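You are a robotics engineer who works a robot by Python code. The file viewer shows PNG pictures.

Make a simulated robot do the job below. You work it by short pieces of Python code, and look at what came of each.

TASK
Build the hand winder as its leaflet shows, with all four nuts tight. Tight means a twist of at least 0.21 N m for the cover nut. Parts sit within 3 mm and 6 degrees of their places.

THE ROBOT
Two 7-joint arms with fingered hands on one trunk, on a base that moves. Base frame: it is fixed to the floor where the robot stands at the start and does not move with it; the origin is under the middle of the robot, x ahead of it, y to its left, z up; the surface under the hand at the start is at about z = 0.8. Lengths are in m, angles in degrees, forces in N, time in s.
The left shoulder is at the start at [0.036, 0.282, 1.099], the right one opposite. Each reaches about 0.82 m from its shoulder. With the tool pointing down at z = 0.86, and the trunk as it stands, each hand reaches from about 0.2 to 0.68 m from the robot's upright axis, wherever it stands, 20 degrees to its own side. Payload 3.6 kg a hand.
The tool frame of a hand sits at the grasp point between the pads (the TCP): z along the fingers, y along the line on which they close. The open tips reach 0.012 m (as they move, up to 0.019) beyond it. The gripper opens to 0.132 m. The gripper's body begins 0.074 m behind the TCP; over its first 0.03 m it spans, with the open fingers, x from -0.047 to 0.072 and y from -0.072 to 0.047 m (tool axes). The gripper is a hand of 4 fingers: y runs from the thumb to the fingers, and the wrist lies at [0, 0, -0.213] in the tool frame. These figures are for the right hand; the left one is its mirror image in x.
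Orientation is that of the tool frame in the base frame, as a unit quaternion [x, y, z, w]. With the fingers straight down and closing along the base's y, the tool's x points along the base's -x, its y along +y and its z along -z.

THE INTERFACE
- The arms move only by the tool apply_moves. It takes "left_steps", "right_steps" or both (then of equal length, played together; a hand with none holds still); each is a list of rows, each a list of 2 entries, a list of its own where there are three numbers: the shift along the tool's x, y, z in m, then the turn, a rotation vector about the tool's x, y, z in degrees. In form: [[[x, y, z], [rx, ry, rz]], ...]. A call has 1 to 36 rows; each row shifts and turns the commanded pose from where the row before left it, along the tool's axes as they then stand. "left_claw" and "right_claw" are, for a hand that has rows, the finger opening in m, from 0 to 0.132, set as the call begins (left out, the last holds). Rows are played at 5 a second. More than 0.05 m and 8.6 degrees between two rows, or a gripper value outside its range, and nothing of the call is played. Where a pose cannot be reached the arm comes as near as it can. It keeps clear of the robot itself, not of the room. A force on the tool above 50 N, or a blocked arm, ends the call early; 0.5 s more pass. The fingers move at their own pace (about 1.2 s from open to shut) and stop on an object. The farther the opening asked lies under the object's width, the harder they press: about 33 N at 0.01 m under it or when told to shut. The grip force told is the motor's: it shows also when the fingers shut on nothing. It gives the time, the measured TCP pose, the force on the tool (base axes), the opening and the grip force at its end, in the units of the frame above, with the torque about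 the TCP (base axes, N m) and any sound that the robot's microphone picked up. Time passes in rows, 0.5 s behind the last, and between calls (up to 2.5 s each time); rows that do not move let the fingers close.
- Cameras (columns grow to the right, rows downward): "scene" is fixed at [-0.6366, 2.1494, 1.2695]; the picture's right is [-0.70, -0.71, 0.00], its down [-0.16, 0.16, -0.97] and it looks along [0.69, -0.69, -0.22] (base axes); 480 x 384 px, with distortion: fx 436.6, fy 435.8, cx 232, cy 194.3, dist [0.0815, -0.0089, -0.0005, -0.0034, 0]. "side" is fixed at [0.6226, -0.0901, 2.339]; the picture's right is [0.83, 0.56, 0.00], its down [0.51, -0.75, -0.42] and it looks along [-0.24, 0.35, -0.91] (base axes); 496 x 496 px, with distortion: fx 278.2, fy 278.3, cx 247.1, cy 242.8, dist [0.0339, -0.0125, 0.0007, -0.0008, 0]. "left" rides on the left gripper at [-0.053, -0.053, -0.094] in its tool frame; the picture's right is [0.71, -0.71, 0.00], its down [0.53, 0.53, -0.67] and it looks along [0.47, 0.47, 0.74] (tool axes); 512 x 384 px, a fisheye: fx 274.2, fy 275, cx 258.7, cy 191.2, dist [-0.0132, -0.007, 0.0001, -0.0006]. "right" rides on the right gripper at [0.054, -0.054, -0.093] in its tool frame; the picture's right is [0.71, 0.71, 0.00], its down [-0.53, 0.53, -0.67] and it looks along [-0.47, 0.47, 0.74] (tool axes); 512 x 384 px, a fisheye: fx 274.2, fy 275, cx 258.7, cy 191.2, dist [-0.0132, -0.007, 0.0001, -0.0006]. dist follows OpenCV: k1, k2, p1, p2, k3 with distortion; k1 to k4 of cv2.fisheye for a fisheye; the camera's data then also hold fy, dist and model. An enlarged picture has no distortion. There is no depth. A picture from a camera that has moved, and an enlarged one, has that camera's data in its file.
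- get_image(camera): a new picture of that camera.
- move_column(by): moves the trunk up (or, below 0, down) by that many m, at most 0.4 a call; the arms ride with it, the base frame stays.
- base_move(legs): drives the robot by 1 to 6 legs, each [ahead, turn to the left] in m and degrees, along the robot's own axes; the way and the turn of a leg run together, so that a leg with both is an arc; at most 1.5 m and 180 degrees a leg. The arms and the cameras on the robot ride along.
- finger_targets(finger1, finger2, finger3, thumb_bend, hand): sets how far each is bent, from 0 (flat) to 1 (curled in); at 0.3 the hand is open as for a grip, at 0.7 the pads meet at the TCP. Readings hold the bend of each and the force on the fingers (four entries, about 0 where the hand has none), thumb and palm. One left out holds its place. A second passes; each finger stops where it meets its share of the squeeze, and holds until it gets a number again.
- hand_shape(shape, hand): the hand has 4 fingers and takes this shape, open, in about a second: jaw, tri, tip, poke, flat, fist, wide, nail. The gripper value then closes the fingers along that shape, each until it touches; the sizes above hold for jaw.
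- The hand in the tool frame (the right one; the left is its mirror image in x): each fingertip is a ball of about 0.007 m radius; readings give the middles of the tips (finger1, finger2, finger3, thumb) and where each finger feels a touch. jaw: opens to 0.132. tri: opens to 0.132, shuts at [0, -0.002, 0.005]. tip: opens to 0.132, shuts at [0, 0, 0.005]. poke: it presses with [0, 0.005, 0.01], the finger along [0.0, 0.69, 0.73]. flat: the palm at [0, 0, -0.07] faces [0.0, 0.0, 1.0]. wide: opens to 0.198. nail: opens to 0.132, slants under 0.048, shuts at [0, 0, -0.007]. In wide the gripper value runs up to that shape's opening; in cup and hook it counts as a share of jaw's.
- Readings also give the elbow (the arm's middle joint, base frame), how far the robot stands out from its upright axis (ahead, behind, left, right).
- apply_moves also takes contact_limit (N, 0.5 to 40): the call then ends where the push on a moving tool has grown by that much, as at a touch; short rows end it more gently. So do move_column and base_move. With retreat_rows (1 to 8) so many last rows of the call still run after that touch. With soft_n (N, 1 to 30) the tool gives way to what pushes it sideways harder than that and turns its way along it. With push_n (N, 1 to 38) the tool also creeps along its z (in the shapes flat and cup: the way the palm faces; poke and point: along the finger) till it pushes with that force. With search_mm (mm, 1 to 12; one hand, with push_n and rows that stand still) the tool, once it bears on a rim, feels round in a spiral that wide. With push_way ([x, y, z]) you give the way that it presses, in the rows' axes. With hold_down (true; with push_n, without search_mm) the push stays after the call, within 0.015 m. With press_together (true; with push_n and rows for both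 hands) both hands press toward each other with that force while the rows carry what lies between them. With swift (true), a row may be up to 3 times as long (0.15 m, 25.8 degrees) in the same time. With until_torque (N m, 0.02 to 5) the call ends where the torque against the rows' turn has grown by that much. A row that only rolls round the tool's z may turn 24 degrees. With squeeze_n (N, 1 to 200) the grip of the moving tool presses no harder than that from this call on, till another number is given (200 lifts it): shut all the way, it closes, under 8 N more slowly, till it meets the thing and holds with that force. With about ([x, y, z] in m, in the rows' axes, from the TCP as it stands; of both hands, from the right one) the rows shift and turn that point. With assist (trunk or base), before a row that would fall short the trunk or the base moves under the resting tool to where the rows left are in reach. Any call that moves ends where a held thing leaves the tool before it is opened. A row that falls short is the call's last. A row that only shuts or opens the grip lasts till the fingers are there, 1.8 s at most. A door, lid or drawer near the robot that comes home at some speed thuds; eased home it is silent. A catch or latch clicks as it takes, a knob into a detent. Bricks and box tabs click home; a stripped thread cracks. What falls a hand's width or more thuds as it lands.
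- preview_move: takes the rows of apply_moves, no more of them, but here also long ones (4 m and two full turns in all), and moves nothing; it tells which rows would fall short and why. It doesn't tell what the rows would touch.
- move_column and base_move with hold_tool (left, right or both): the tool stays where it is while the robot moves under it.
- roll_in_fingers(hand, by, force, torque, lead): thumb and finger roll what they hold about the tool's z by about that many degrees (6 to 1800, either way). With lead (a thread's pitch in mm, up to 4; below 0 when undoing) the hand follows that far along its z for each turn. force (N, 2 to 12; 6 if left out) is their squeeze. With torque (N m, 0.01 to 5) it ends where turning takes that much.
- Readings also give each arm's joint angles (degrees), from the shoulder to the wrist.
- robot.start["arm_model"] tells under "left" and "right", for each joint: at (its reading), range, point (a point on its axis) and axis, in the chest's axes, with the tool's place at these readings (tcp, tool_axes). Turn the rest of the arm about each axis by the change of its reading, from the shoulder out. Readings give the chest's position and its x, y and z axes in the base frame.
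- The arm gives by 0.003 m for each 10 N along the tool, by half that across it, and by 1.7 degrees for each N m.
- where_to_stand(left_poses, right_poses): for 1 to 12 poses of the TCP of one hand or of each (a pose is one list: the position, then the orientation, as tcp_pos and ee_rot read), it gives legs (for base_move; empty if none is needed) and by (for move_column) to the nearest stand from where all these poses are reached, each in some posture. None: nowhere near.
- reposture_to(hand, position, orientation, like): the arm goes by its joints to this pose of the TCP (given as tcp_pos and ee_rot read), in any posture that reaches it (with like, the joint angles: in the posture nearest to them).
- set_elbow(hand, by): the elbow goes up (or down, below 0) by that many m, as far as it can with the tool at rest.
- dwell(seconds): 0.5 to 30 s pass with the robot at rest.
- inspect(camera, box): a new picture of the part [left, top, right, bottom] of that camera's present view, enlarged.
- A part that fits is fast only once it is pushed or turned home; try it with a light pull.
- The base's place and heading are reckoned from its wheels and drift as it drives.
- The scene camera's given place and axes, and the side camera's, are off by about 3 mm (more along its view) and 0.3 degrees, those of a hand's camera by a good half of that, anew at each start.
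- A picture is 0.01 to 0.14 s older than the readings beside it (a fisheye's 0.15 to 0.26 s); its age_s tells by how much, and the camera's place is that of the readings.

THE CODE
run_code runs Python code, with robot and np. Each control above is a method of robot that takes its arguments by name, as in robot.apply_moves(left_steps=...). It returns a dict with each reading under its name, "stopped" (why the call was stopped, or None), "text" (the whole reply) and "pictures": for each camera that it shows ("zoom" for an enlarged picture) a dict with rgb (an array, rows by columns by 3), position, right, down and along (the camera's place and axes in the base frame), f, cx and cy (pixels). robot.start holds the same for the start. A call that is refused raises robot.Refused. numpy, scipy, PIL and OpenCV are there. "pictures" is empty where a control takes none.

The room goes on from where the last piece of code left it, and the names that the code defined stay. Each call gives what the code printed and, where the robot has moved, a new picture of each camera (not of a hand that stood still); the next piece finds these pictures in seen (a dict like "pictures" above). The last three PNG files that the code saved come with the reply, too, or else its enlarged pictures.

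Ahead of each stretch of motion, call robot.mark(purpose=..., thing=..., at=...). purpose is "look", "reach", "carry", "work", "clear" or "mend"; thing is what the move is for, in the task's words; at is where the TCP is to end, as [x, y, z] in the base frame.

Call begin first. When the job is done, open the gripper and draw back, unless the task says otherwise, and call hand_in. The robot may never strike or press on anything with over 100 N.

Request:
begin()

```text
The code runs in /workdir/runs/start0.
clock: 0.0
left_tcp_pos: [0.327, 0.4797, 1.1028]
left_ee_rot: [0.0, 1.0, 0.0, 0.0]
left_ft_force: [-0.5, 0.5, -0.2]
left_moment: [0.0, 0.02, 0.0]
left_width: 0.1322
left_finger_force: 0.2
left_shape: jaw
left_bend: [0.3, 0.3, 0.3, 0.3]
left_finger forces: [0.1, 0.1, 0.0, 0.0, 0.1, 0.0]
left_fingertips: [[-0.0734, 0.0001, 0.004], [0.0006, 0.0738, 0.0048], [0.0731, -0.0004, 0.0041], [-0.0005, -0.0731, 0.0053]]
left_joint angles: [16.2, 117.1, 6.4, 104.9, -58.3, 100.8, -68.8]
left_elbow: [0.057, 0.5573, 1.2479]
right_tcp_pos: [0.3541, 0.0071, 1.052]
right_ee_rot: [0.0, 1.0, 0.0, 0.0]
right_ft_force: [-0.1, 0.4, -0.5]
right_moment: [0.05, -0.02, 0.02]
right_width: 0.1318
right_finger_force: 0.1
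right_shape: jaw
right_bend: [0.3, 0.3, 0.3, 0.3]
right_finger forces: [0.0, 0.1, 0.0, 0.1, 0.0, 0.0]
right_fingertips: [[0.072, -0.0005, 0.005], [-0.0005, 0.072, 0.0049], [-0.0717, -0.0001, 0.0054], [-0.0001, -0.0724, 0.0052]]
right_joint angles: [94.2, 19.4, -47.1, 97.7, 95.7, -115.2, 8.5]
right_elbow: [0.3619, -0.2535, 1.1386]
trunk travel left (down, up): [-0.375, 0.301]
robot x, y, heading: [-0.0029, 0.0003, -0.0]
stands out: [0.435, 0.25, 0.631, 0.345]
chest position: [0.0103, 0.0003, 1.0977]
chest axes: [[0.9987, 0.0, -0.05], [0.0, 1.0, -0.0001], [0.05, 0.0001, 0.9987]]
at 0 s; pictures: scene, right, left, side
```

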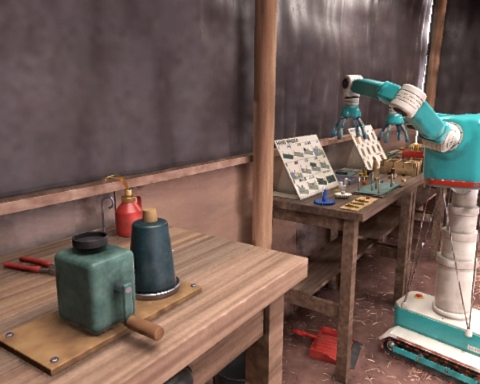

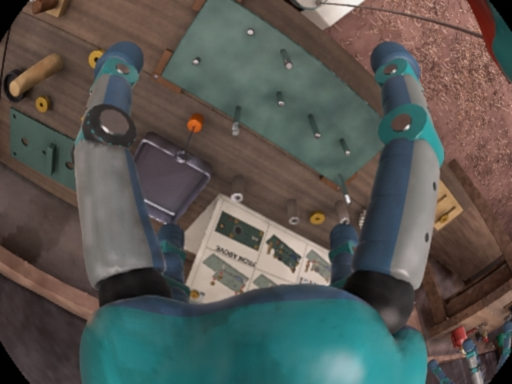

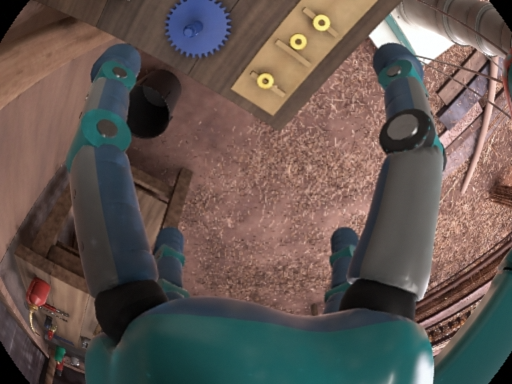

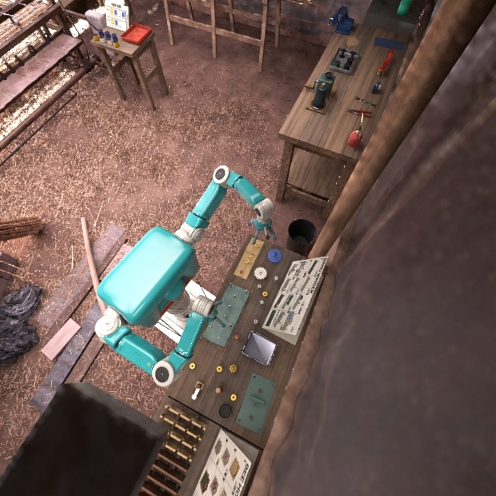

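```python
import numpy as np, cv2
from PIL import Image
print(robot.start.keys())
print(robot.start['arm_model'])
def save(p,name):
    Image.fromarray(np.asarray(p['rgb']).astype(np.uint8)).save(name)
def zoom(cam,box,name=None):
    r=robot.inspect(camera=cam,box=box)
    p=r['pictures']['zoom']
    if name: save(p,name)
    return p
z1=zoom('side',[255,250,335,350],'a.png')
z2=zoom('scene',[268,128,348,208],'b.png')
z3=zoom('side',[170,230,310,440],'c.png')
print({k:(v if k!='rgb' else v.shape) for k,v in z1.items()})
```

```text
dict_keys(['stopped', 'text', 'clock', 'left_tcp_pos', 'left_ee_rot', 'left_ft_force', 'left_moment', 'left_width', 'left_finger_force', 'left_shape', 'left_bend', 'left_finger forces', 'left_fingertips', 'left_joint angles', 'left_elbow', 'right_tcp_pos', 'right_ee_rot', 'right_ft_force', 'right_moment', 'right_width', 'right_finger_force', 'right_shape', 'right_bend', 'right_finger forces', 'right_fingertips', 'right_joint angles', 'right_elbow', 'trunk travel left (down, up)', 'robot x, y, heading', 'stands out', 'chest position', 'chest axes', 'pictures', 'arm_model'])
{'left': {'at': [16.17, 117.08, 6.4, 104.85, -58.33, 100.81, -68.78], 'range': [[-66.0, 170.0], [-23.0, 147.0], [-147.0, 147.0], [2.0, 144.0], [-164.0, 164.0], [-115.0, 115.0], [-172.0, 172.0]], 'point': [[0.0191, 0.2145, 0.0015], [0.0247, 0.2823, 0.0022], [0.0202, 0.3658, 0.0442], [0.0366, 0.5569, 0.1528], [0.1256, 0.5483, 0.1896], [0.3028, 0.4786, 0.2352], [0.3056, 0.4786, 0.1803]], 'axis': [[0.0002, -0.9553, -0.2956], [0.9603, -0.0823, 0.2667], [0.0481, -0.8924, -0.4487], [0.3803, 0.4318, -0.8179], [-0.9051, 0.3557, -0.2331], [0.3616, 0.9322, 0.0184], [-0.0502, -0.0002, 0.9987]], 'slides': [False, False, False, False, False, False, False], 'tcp': [0.3135, 0.4787, 0.0226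], 'tool_axes': [[-0.9987, 0.0001, -0.0502], [0.0, 1.0, 0.0002], [0.0502, 0.0002, -0.9987]]}, 'right': {'at': [94.24, 19.45, -47.14, 97.65, 95.74, -115.2, 8.46], 'range': [[-66.0, 170.0], [-23.0, 147.0], [-147.0, 147.0], [2.0, 144.0], [-164.0, 164.0], [-115.0, 115.0], [-172.0, 172.0]], 'point': [[0.0191, -0.2147, 0.0015], [0.0391, -0.2763, 0.0221], [0.1324, -0.2778, 0.0299], [0.3494, -0.255, 0.0606], [0.3639, -0.1695, 0.1033], [0.3337, 0.0058, 0.1853], [0.3364, 0.0058, 0.1304]], 'axis': [[-0.0002, -0.9554, 0.2955], [0.0746, -0.2947, -0.9527], [0.9964, -0.0158, 0.0829], [-0.0815, -0.4339, 0.8973], [-0.1543, 0.8949, 0.4187], [0.9879, 0.1472, 0.0495], [0.05, 0.0003, -0.9988]], 'slides': [False, False, False, False, False, False, False], 'tcp': [0.3443, 0.0059, -0.0273], 'tool_axes': [[-0.9988, 0.0, -0.05], [0.0, 1.0, 0.0003], [0.05, 0.0003, -0.9988]]}}
{'position': array([ 0.6226, -0.0901,  2.339 ]), 'right': array([0.8272, 0.5619, 0.    ]), 'down': array([ 0.5101, -0.751 , -0.4193]), 'along': array([-0.2356,  0.3468, -0.9079]), 'f': 1387.4, 'cx': 9.6, 'cy': -35.9, 'age_s': 0.09, 'rgb': (496, 496, 3)}
at 0 s; pictures: a.png, b.png, c.png
```

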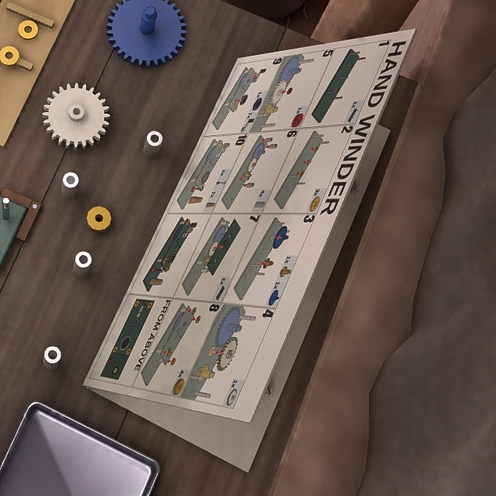

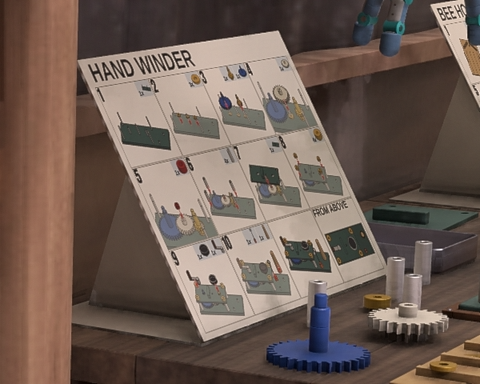

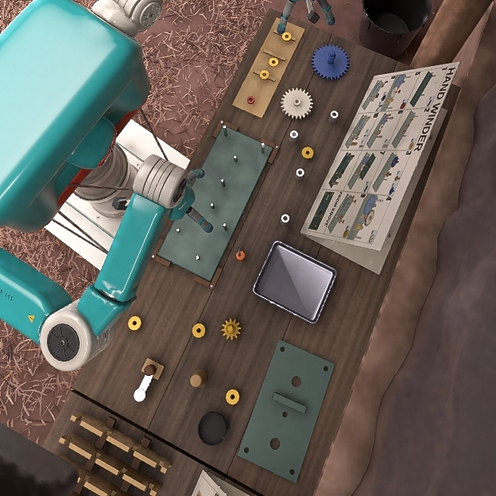

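```python
z1=zoom('right',[180,190,340,310],'a.png')
z2=zoom('right',[205,200,290,264],'b.png')
z3=zoom('right',[260,225,345,289],'c.png')
for z in (z1,z2): print({k:(v if k!='rgb' else v.shape) for k,v in z.items()})
for c,p in robot.start['pictures'].items(): print(c,{k:(v if k!='rgb' else v.shape) for k,v in p.items()})
```

```text
{'position': array([ 0.2998, -0.047 ,  1.1437]), 'right': array([-7.070e-01,  7.072e-01,  5.000e-04]), 'down': array([0.5266, 0.526 , 0.6678]), 'along': array([ 0.472 ,  0.4723, -0.7444]), 'f': 792.9, 'cx': 251.4, 'cy': 67.8, 'age_s': 0.164, 'rgb': (512, 512, 3)}
{'position': array([ 0.2998, -0.047 ,  1.1437]), 'right': array([-7.070e-01,  7.072e-01,  5.000e-04]), 'down': array([0.5266, 0.526 , 0.6678]), 'along': array([ 0.472 ,  0.4723, -0.7444]), 'f': 1596.5, 'cx': 324.4, 'cy': 10.6, 'age_s': 0.164, 'rgb': (512, 512, 3)}
scene {'position': array([-0.6366,  2.1494,  1.2695]), 'right': array([-0.7041, -0.7101,  0.    ]), 'down': array([-0.1581,  0.1567, -0.9749]), 'along': array([ 0.6923, -0.6864, -0.2226]), 'f': 436.6, 'cx': 232.0, 'cy': 194.3, 'fy': 435.8, 'dist': array([ 0.0815, -0.0089, -0.0005, -0.0034,  0.    ]), 'model': 'radial', 'age_s': 0.077, 'rgb': (384, 480, 3)}
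right {'position': array([ 0.2998, -0.047 ,  1.1437]), 'right': array([-7.070e-01,  7.072e-01,  5.000e-04]), 'down': array([0.5266, 0.526 , 0.6678]), 'along': array([ 0.472 ,  0.4723, -0.7444]), 'f': 274.2, 'cx': 258.7, 'cy': 191.2, 'fy': 275.0, 'dist': array([-0.0132, -0.007 ,  0.0001, -0.0006]), 'model': 'fisheye', 'age_s': 0.164, 'rgb': (384, 512, 3)}
left {'position': array([0.3799, 0.4271, 1.1964]), 'right': array([-7.077e-01, -7.066e-01, -4.000e-04]), 'down': array([-0.5261,  0.5265,  0.668 ]), 'along': array([-0.4717,  0.4728, -0.7443]), 'f': 274.2, 'cx': 258.7, 'cy': 191.2, 'fy': 275.0, 'dist': array([-0.0132, -0.007 ,  0.0001, -0.0006]), 'model': 'fisheye', 'age_s': 0.185, 'rgb': (384, 512, 3)}
side {'position': array([ 0.6226, -0.0901,  2.339 ]), 'right': array([0.8272, 0.5619, 0.    ]), 'down': array([ 0.5101, -0.751 , -0.4193]), 'along': array([-0.2356,  0.3468, -0.9079]), 'f': 278.2, 'cx': 247.1, 'cy': 242.8, 'fy': 278.3, 'dist': array([ 0.0339, -0.0125,  0.0007, -0.0008,  0.    ]), 'model': 'radial', 'age_s': 0.09, 'rgb': (496, 496, 3)}
at 0 s; pictures: a.png, b.png, c.png
```

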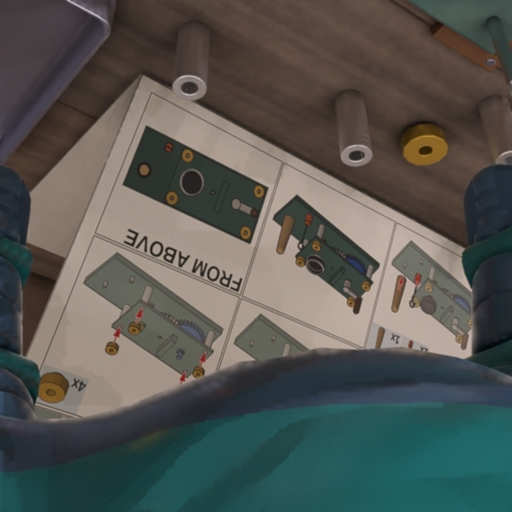

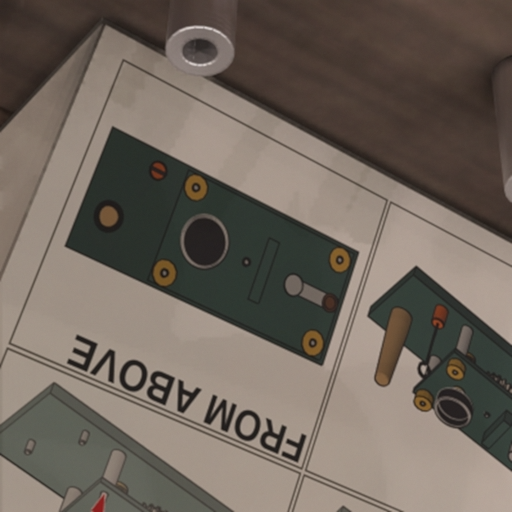

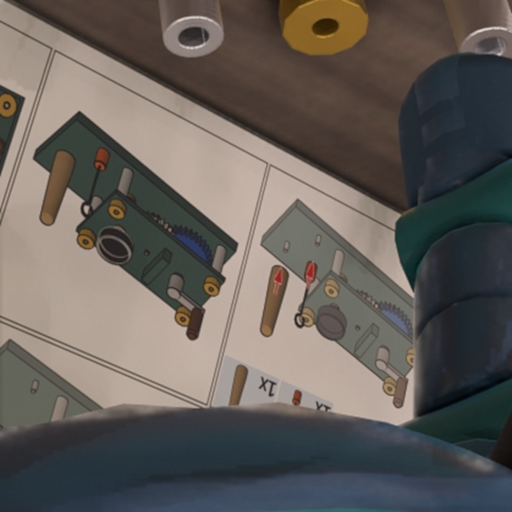

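```python
from scipy.spatial.transform import Rotation as Rot
def ray(p,u,v):
    u=np.asarray(u,float);v=np.asarray(v,float)
    f=p['f'];fy=p.get('fy',f)
    K=np.array([[f,0,p['cx']],[0,fy,p['cy']],[0,0,1.]])
    if 'dist' in p and p.get('model')=='fisheye':
        q=cv2.fisheye.undistortPoints(np.array([[[u,v]]],float),K,np.asarray(p['dist'],float))[0,0]
    elif 'dist' in p:
        q=cv2.undistortPoints(np.array([[[u,v]]],float),K,np.asarray(p['dist'],float))[0,0]
    else:
        q=[(u-p['cx'])/f,(v-p['cy'])/fy]
    d=q[0]*np.array(p['right'])+q[1]*np.array(p['down'])+np.array(p['along'])
    return np.array(p['position']),d/np.linalg.norm(d)
def onz(p,u,v,z):
    o,d=ray(p,u,v); return o+d*(z-o[2])/d[2]
def proj(p,X):
    X=np.asarray(X,float); sh=X.shape[:-1]; X=X.reshape(-1,3)
    R=np.array([p['right'],p['down'],p['along']]); Y=(X-np.array(p['position']))@R.T
    f=p['f'];fy=p.get('fy',f)
    if p.get('model')=='fisheye':
        r=np.hypot(Y[:,0],Y[:,1])+1e-12; th=np.arctan2(r,Y[:,2]); k=p['dist']
        td=th*(1+k[0]*th**2+k[1]*th**4+k[2]*th**6+k[3]*th**8)
        a=Y[:,0]/r*td;b=Y[:,1]/r*td
    else:
        a=Y[:,0]/Y[:,2];b=Y[:,1]/Y[:,2]
        if 'dist' in p:
            k1,k2,p1,p2,k3=p['dist']; r2=a*a+b*b; g=1+k1*r2+k2*r2**2+k3*r2**3
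            a,b=a*g+2*p1*a*b+p2*(r2+2*a*a), b*g+p1*(r2+2*b*b)+2*p2*a*b
    return np.stack([f*a+p['cx'],fy*b+p['cy']],-1).reshape(sh+(2,))
def tri(obs):
    A=np.zeros((3,3));b=np.zeros(3);rs=[]
    for p,u,v in obs:
        o,d=ray(p,u,v);M=np.eye(3)-np.outer(d,d);A+=M;b+=M@o;rs.append((o,M))
    X=np.linalg.solve(A,b)
    return X,[round(float(np.linalg.norm(M@(X-o))),4) for o,M in rs]
zs=zoom('side',[255,250,335,350]); zc=zoom('scene',[268,128,348,208])
TL,e=tri([(zs,415,28),(zc,77,60)]);print(TL,e)
TR,e=tri([(zs,253,422),(zc,279,31)]);print(TR,e)
BL,e=tri([(zs,238,58),(zc,201,342)]);print(BL,e)
BR,e=tri([(zs,83,385),(zc,391,282)]);print(BR,e)
def rectify(p,O,ex,ey,W,H,interp=cv2.INTER_CUBIC):
    u,v=np.meshgrid((np.arange(W)+.5)/W,(np.arange(H)+.5)/H)
    X=O+u[...,None]*ex+v[...,None]*ey
    m=proj(p,X).astype(np.float32)
    return cv2.remap(np.asarray(p['rgb']),m[...,0],m[...,1],interp)
zs6=[zoom('side',[257,250,340,333]) for i in range(4)]
zs6b=[zoom('side',[255,265,338,348]) for i in range(4)]
zc6=[zoom('scene',[275,130,355,194]) for i in range(4)]
def avg(L,*a): return np.mean([rectify(p,*a).astype(float) for p in L],0)
a=avg(zs6,TL,TR-TL,BL-TL,1400,1050); b=avg(zs6b,TL,TR-TL,BL-TL,1400,1050)
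a[:,700:]=b[:,700:]
Image.fromarray(np.clip(a*1.4,0,255).astype(np.uint8)).save('a.png')
c=avg(zc6,TL,TR-TL,BL-TL,1400,1050)
Image.fromarray(np.clip(c*1.2,0,255).astype(np.uint8)).save('b.png')
```

```text
[0.66838739 0.5724361  1.05892291] [0.0065, 0.0065]
[0.72281271 0.15501617 1.05854633] [0.0059, 0.0059]
[0.52192105 0.55311177 0.79988199] [0.0074, 0.0074]
[0.57275287 0.13580072 0.7900627 ] [0.0066, 0.0066]
at 0 s; pictures: a.png, b.png
```

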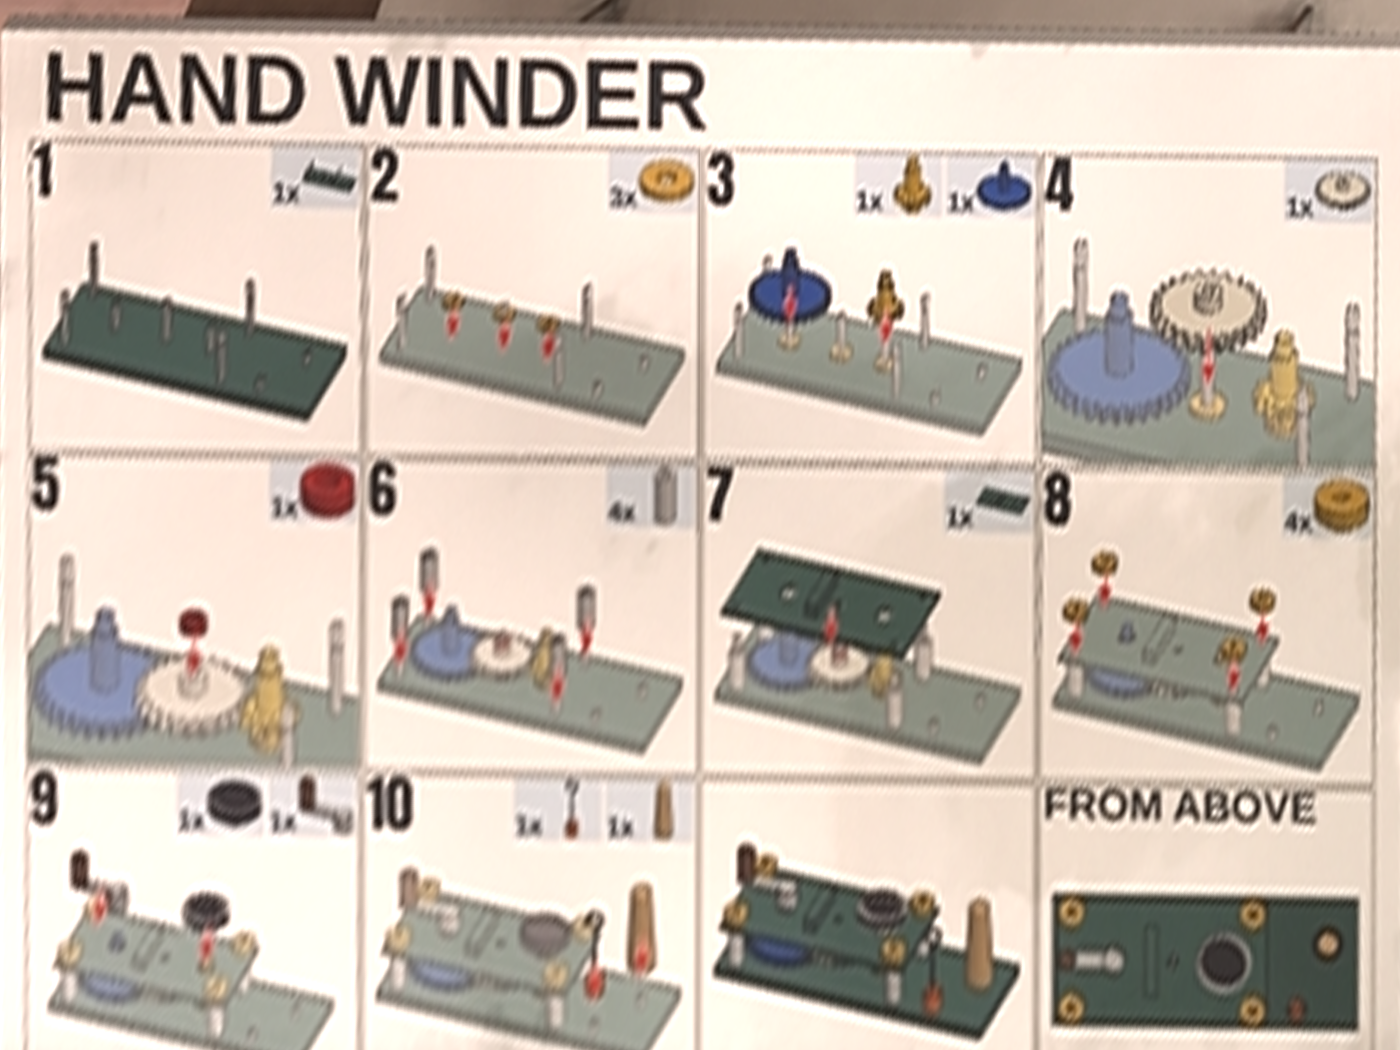

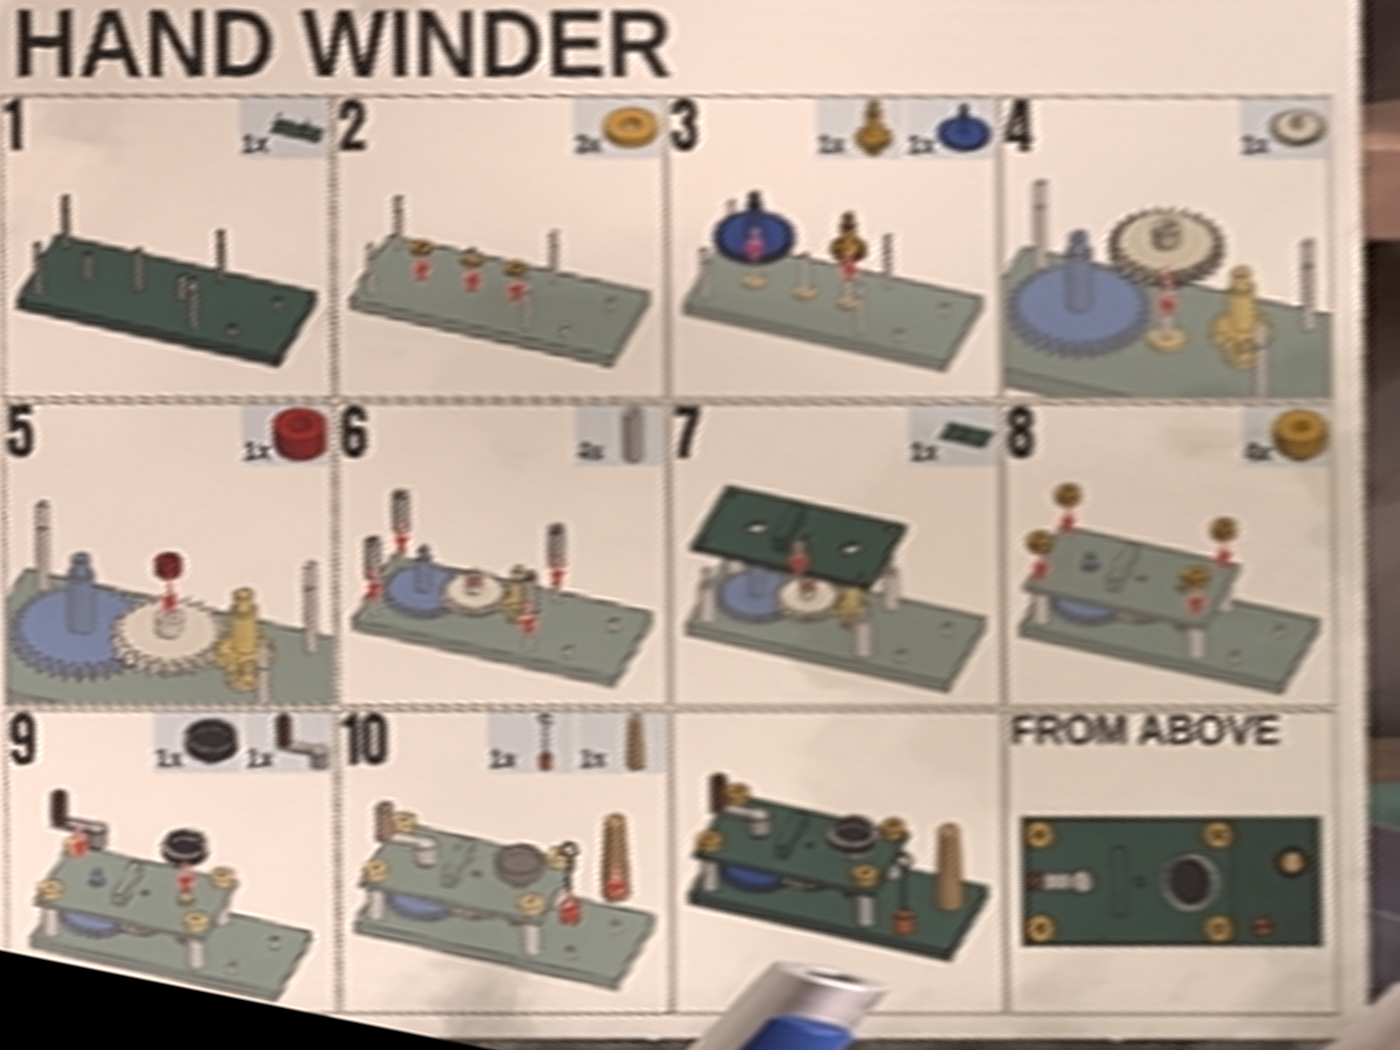

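```python
S1=zoom('side',[220,228,303,311],'a.png')
S2=zoom('side',[195,275,278,358],'b.png')
S3=zoom('side',[183,352,276,440],'c.png')
```

```text
at 0 s; pictures: a.png, b.png, c.png
```

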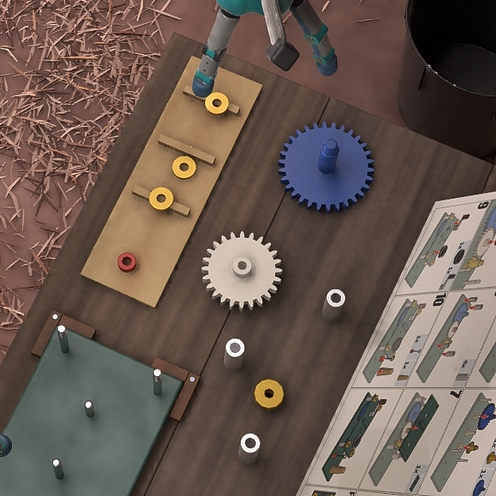

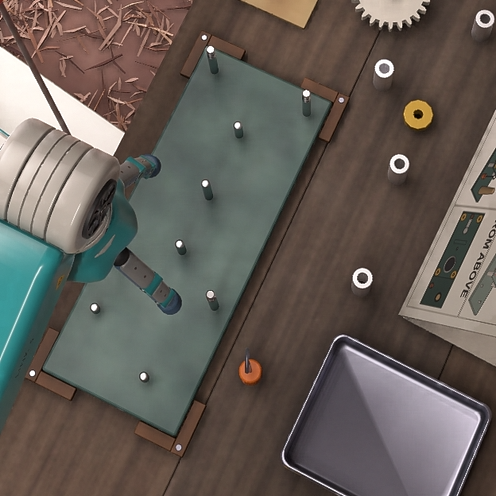

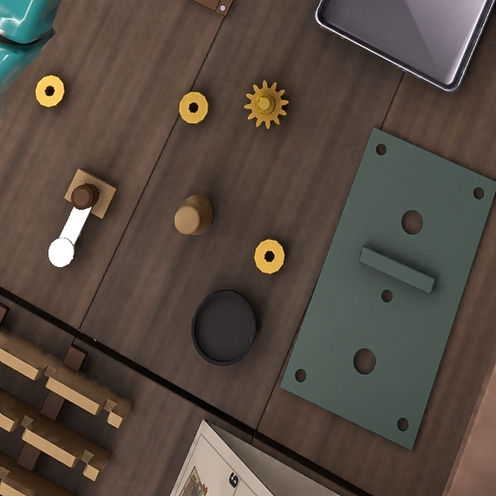

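```python
C1=zoom('scene',[305,160,385,224],'a.png')
C2=zoom('scene',[350,140,430,204],'b.png')
L1=zoom('left',[150,0,350,130],'c.png')
```

```text
at 0 s; pictures: a.png, b.png, c.png
```

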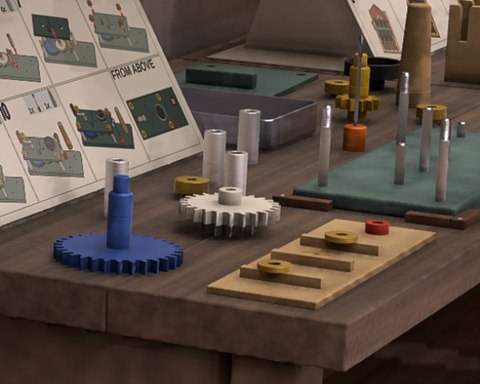

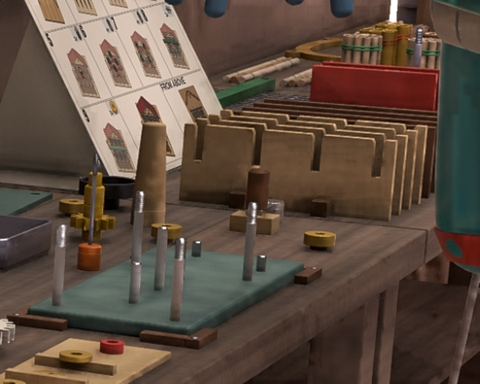

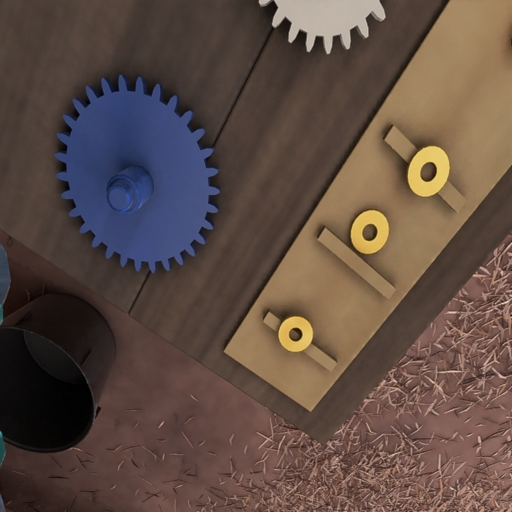

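```python
R1=zoom('right',[150,0,390,200],'a.png')
R2=zoom('right',[0,0,130,130],'b.png')
R3=zoom('right',[160,90,260,190],'c.png')
```

```text
at 0 s; pictures: a.png, b.png, c.png
```

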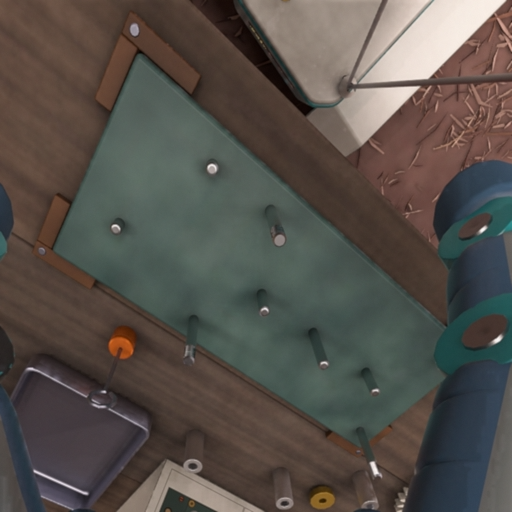

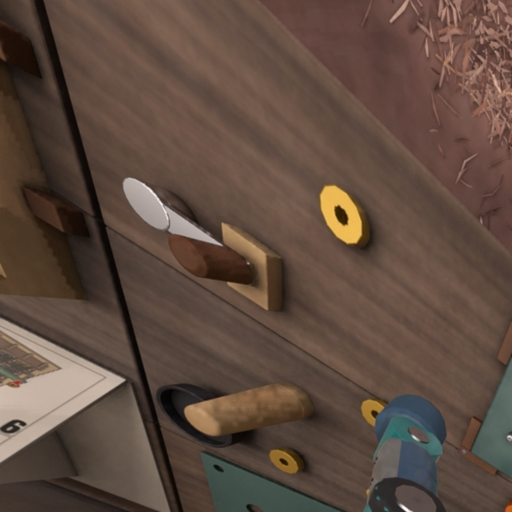

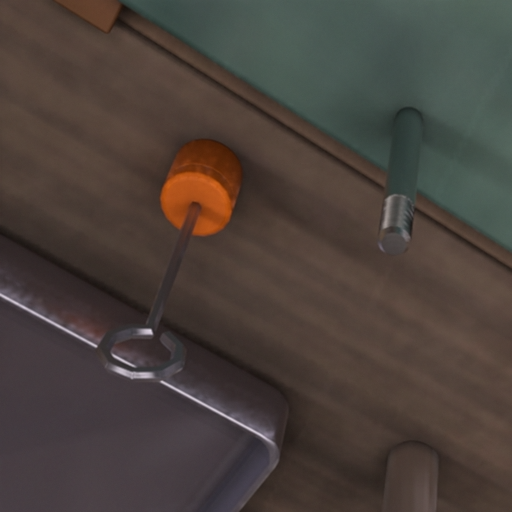

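```python
import pickle,os
from PIL import ImageDraw
def zavg(cam,box,n=3):
    L=[zoom(cam,box) for i in range(n)]
    p=dict(L[0]); p['rgb']=np.mean([np.asarray(q['rgb'],float) for q in L],0).round().astype(np.uint8); return p
def show(p,name,sc=2,gain=1.0,pts=None,grid=50,crop=None,gamma=1.0):
    a=np.asarray(p['rgb']).astype(np.float32)
    x0=y0=0
    if crop: x0,y0,x1,y1=crop; a=a[y0:y1,x0:x1]
    a=cv2.resize(a,None,fx=sc,fy=sc,interpolation=cv2.INTER_CUBIC)
    a=255*np.clip(a*gain/255,0,1)**gamma
    im=Image.fromarray(a.astype(np.uint8)); d=ImageDraw.Draw(im)
    T=lambda u,v:((u-x0+.5)*sc-.5,(v-y0+.5)*sc-.5)
    if grid:
        for g in range(0,600,grid):
            x,_=T(g,0); d.line([(x,0),(x,8)],fill=(0,255,0)); d.text((x+2,8),str(g),fill=(0,255,0))
            _,y=T(0,g); d.line([(0,y),(8,y)],fill=(0,255,0)); d.text((10,y-4),str(g),fill=(0,255,0))
    if pts is not None:
        for q in pts:
            q=np.asarray(q,float)
            if q.ndim==1:
                x,y=T(*proj(p,q)); d.line([(x-5,y),(x+5,y)],fill=(255,0,255)); d.line([(x,y-5),(x,y+5)],fill=(255,0,255))
            else:
                for uv in proj(p,q):
                    x,y=T(*uv); d.point([(x,y)],fill=(0,255,0))
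    im.save(name)
SZ=[zavg('side',[x,y,x+82,y+82]) for x,y in [(222,228),(195,275),(185,350),(215,355),(215,300)]]
# right hand camera zooms (6x)
RZ={k:zavg('right',[x,y,x+85,y+85]) for k,(x,y) in dict(a=(150,10),b=(225,10),c=(215,70),d=(290,95),e=(290,160),f=(160,100),g=(0,30),h=(215,160),i=(170,0)).items()}
LZ={k:zavg('left',[x,y,x+85,y+85]) for k,(x,y) in dict(a=(155,0),b=(270,0),c=(228,50),d=(235,0)).items()}
CZ={k:zavg('scene',[x,y,x+80,y+64]) for k,(x,y) in dict(a=(305,160),b=(345,150)).items()}
pickle.dump((SZ,RZ,LZ,CZ,robot.start['pictures']),open('start.pkl','wb'))
# ortho mosaic
def ortho(ps,z,x0,x1,y0,y1,res=0.0008):
    W=int((y1-y0)/res);H=int((x1-x0)/res)
    yy,xx=np.meshgrid(y1-(np.arange(W)+.5)*res,x1-(np.arange(H)+.5)*res)
    X=np.stack([xx,yy,np.full_like(xx,z)],-1); out=np.zeros((H,W,3),np.uint8)
    for p in ps:
        m=proj(p,X).astype(np.float32); h,w=p['rgb'].shape[:2]
        ok=(m[...,0]>1)&(m[...,0]<w-2)&(m[...,1]>1)&(m[...,1]<h-2)
        r=cv2.remap(p['rgb'],m[...,0],m[...,1],cv2.INTER_CUBIC); out[ok]=r[ok]
    im=Image.fromarray(out);d=ImageDraw.Draw(im)
    for y in np.arange(np.ceil(y0*20)/20,y1,.05): u=(y1-y)/res; d.line([(u,0),(u,10)],fill=(0,255,0)); d.text((u,10),'%.2f'%y,fill=(0,255,0))
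    for x in np.arange(np.ceil(x0*20)/20,x1,.05): v=(x1-x)/res; d.line([(0,v),(10,v)],fill=(0,255,0)); d.text((12,v),'%.2f'%x,fill=(0,255,0))
    return im
ortho([robot.start['pictures']['side']]+SZ,0.8,0.2,0.8,-0.5,0.65,0.0007).save('a.png')
show(CZ['a'],'b.png',3,gamma=0.8);show(CZ['b'],'c.png',3,gamma=0.8)
```

```text
at 0 s; pictures: a.png, b.png, c.png
```

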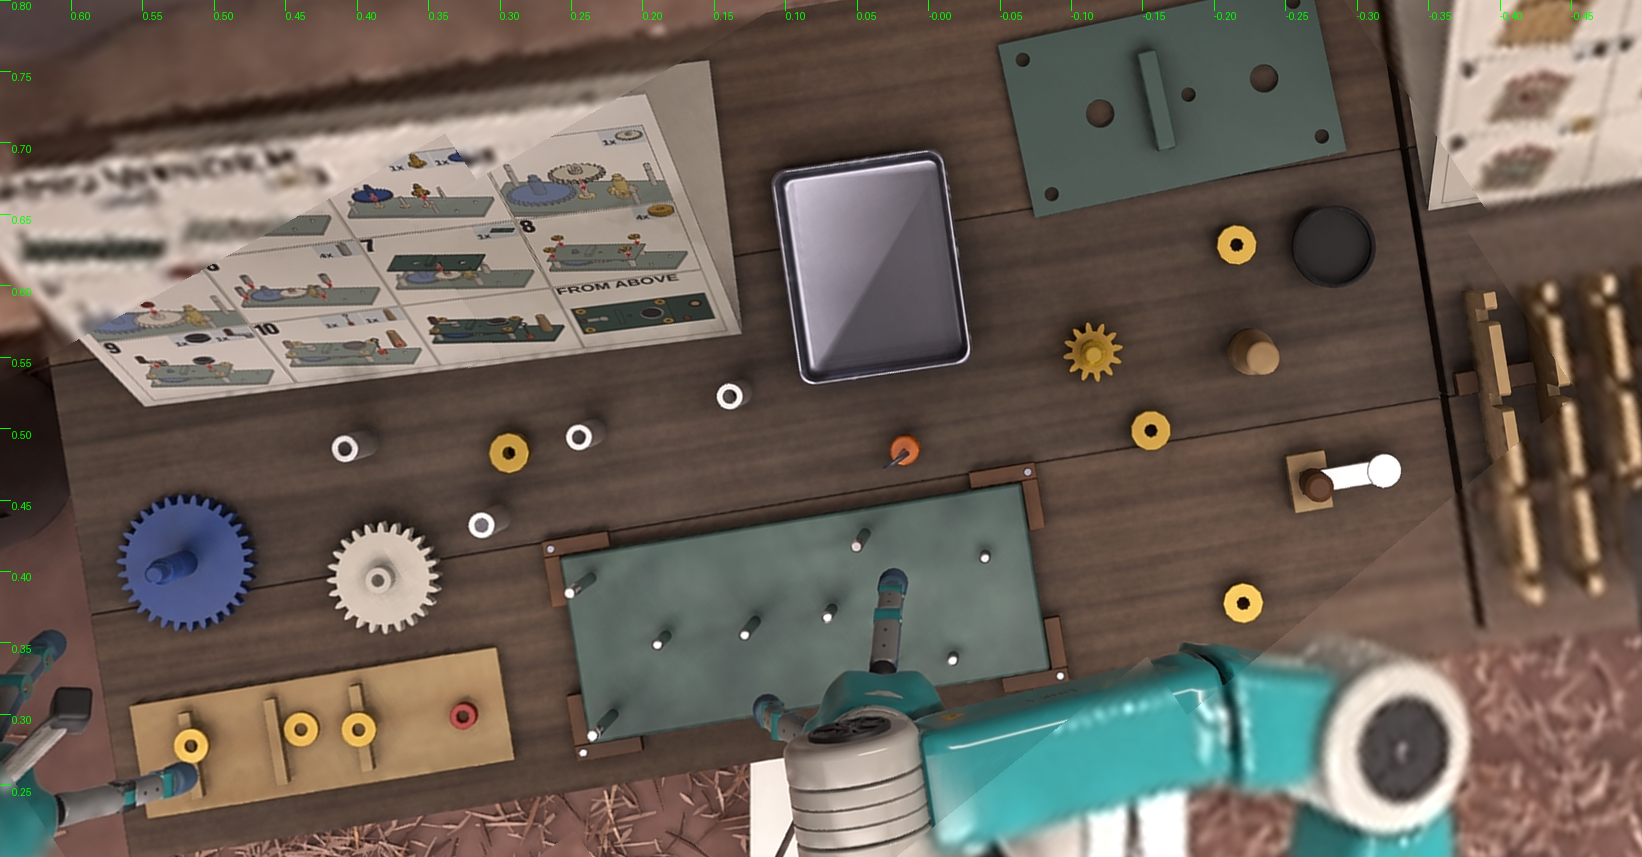

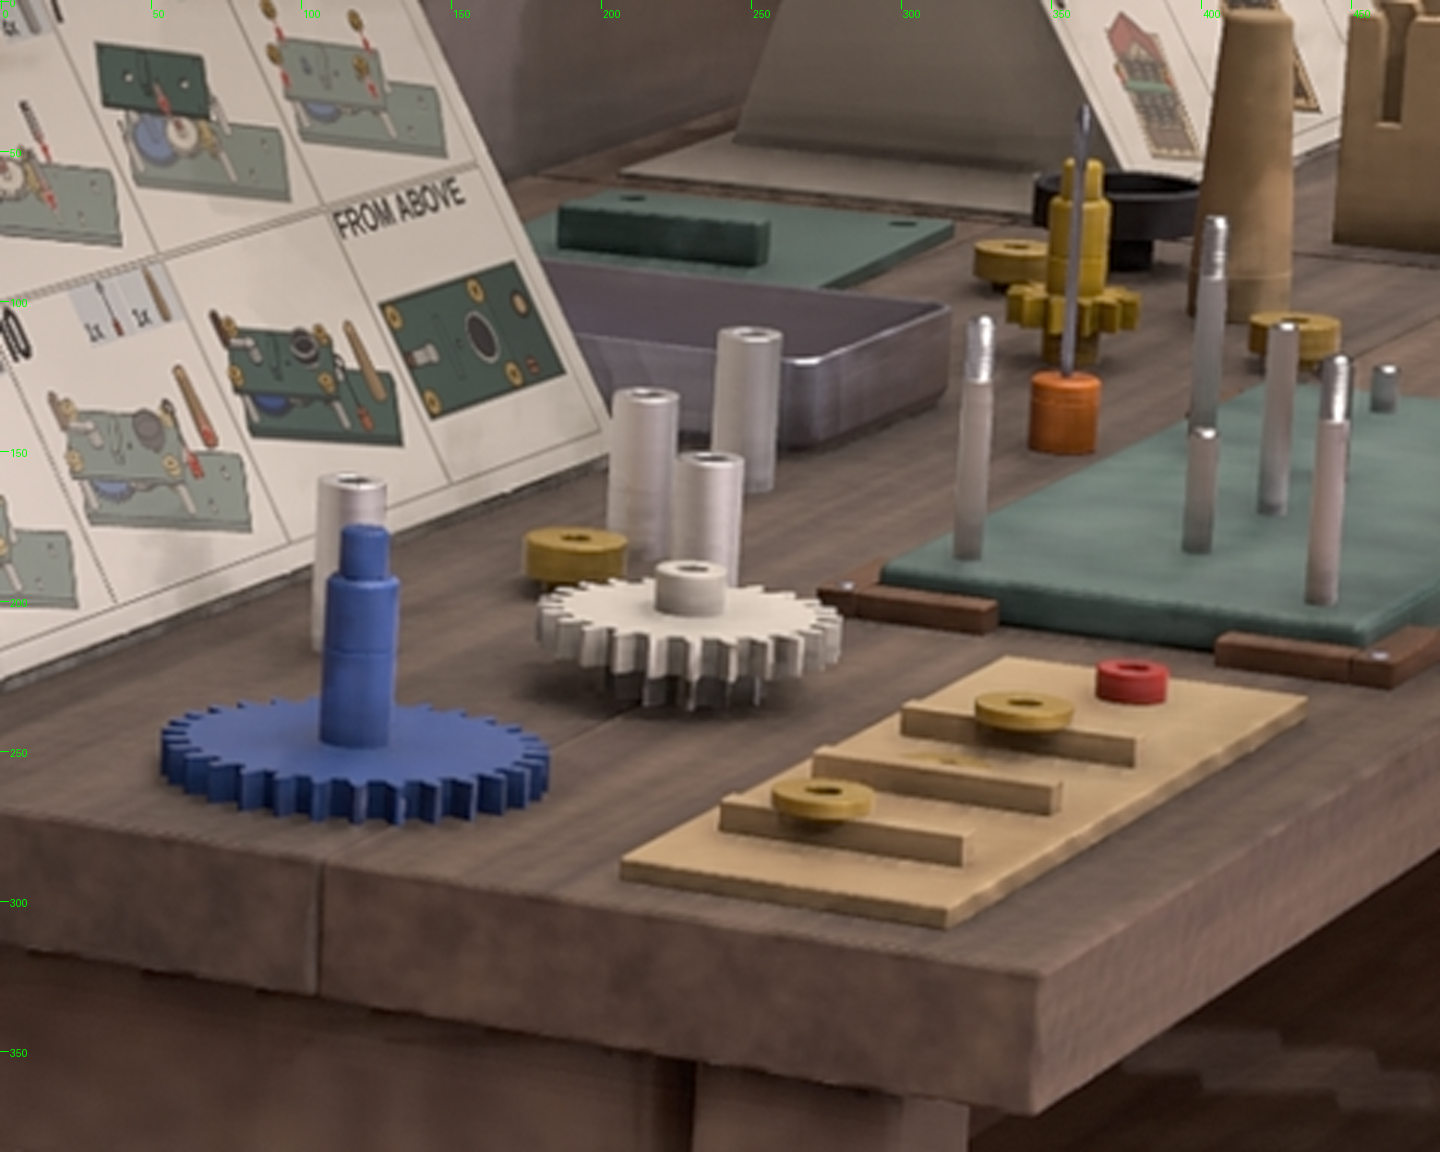

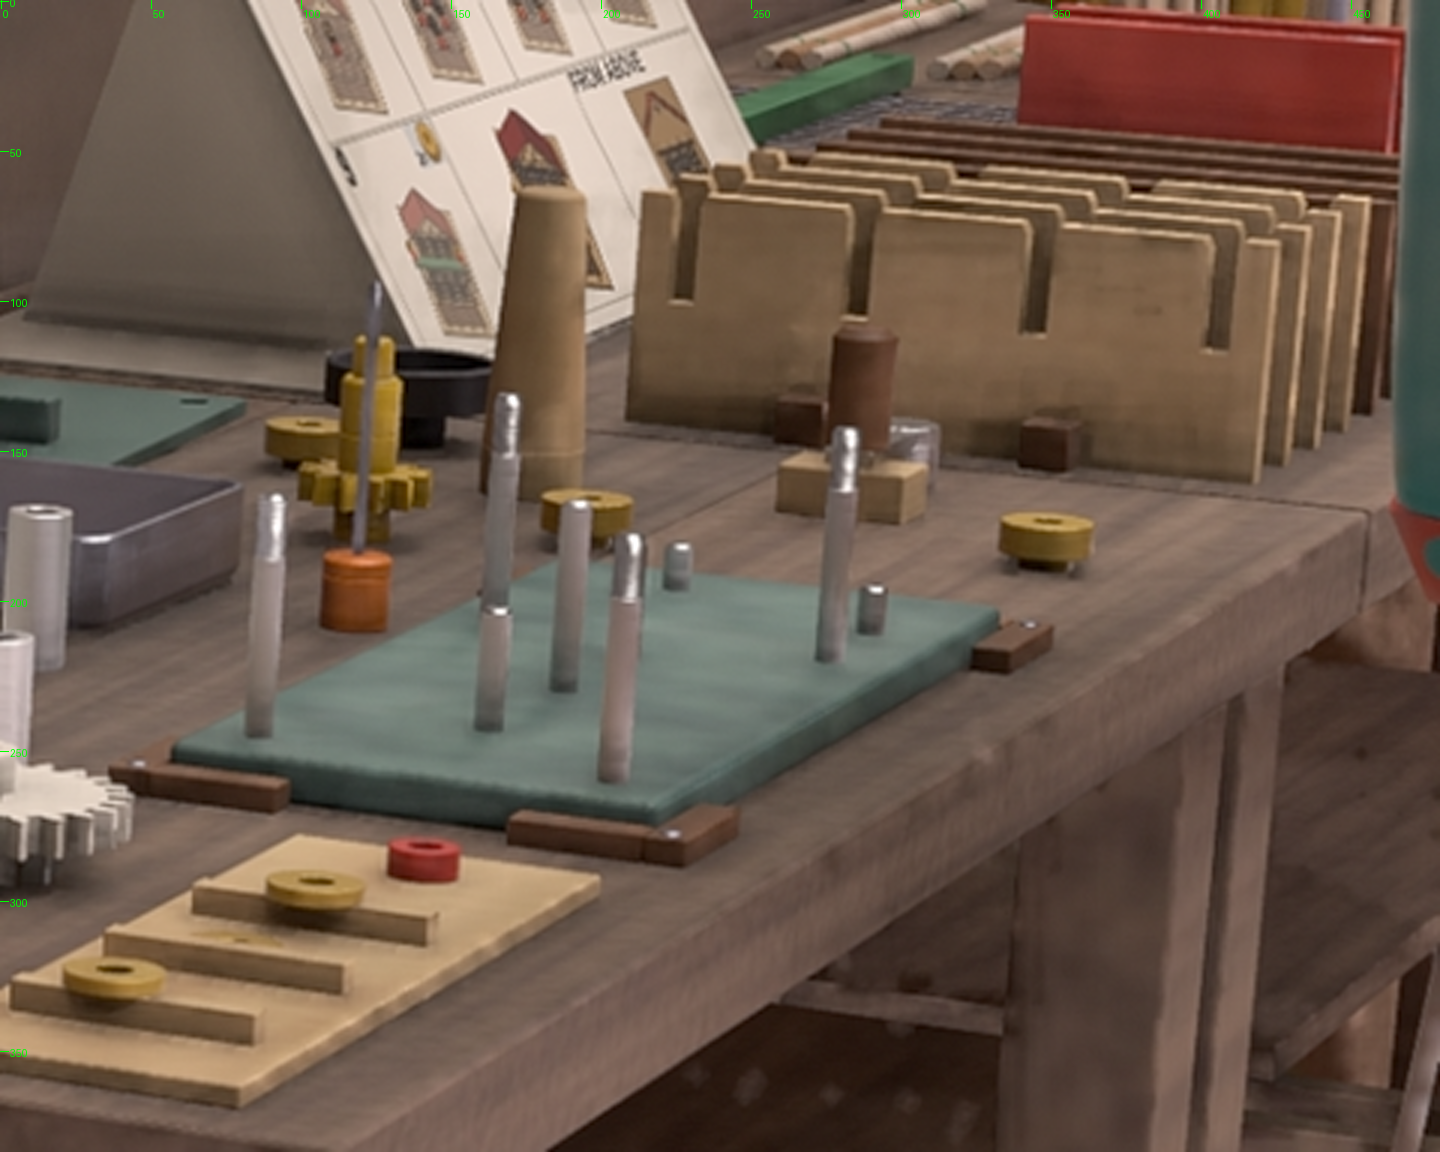

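```python
def tile(items,name,cols=3,sc=1,gamma=0.8):
    ims=[]
    for k,p in items:
        show(p,'_t.png',sc,gamma=gamma); im=Image.open('_t.png').convert('RGB').copy(); ImageDraw.Draw(im).text((im.width-60,im.height-14),str(k),fill=(255,255,0)); ims.append(im)
    os.remove('_t.png')
    w=max(i.width for i in ims);h=max(i.height for i in ims);rows=(len(ims)+cols-1)//cols
    o=Image.new('RGB',(w*cols,h*rows))
    for n,i in enumerate(ims): o.paste(i,((n%cols)*w,(n//cols)*h))
    o.save(name)
tile([(k,RZ[k]) for k in 'abcdef'],'a.png')
tile([(k,LZ[k]) for k in 'abcd']+[(k,RZ[k]) for k in 'gh'],'b.png')
tile([(i,p) for i,p in enumerate(SZ)],'c.png')
```

```text
at 0 s; pictures: a.png, b.png, c.png
```

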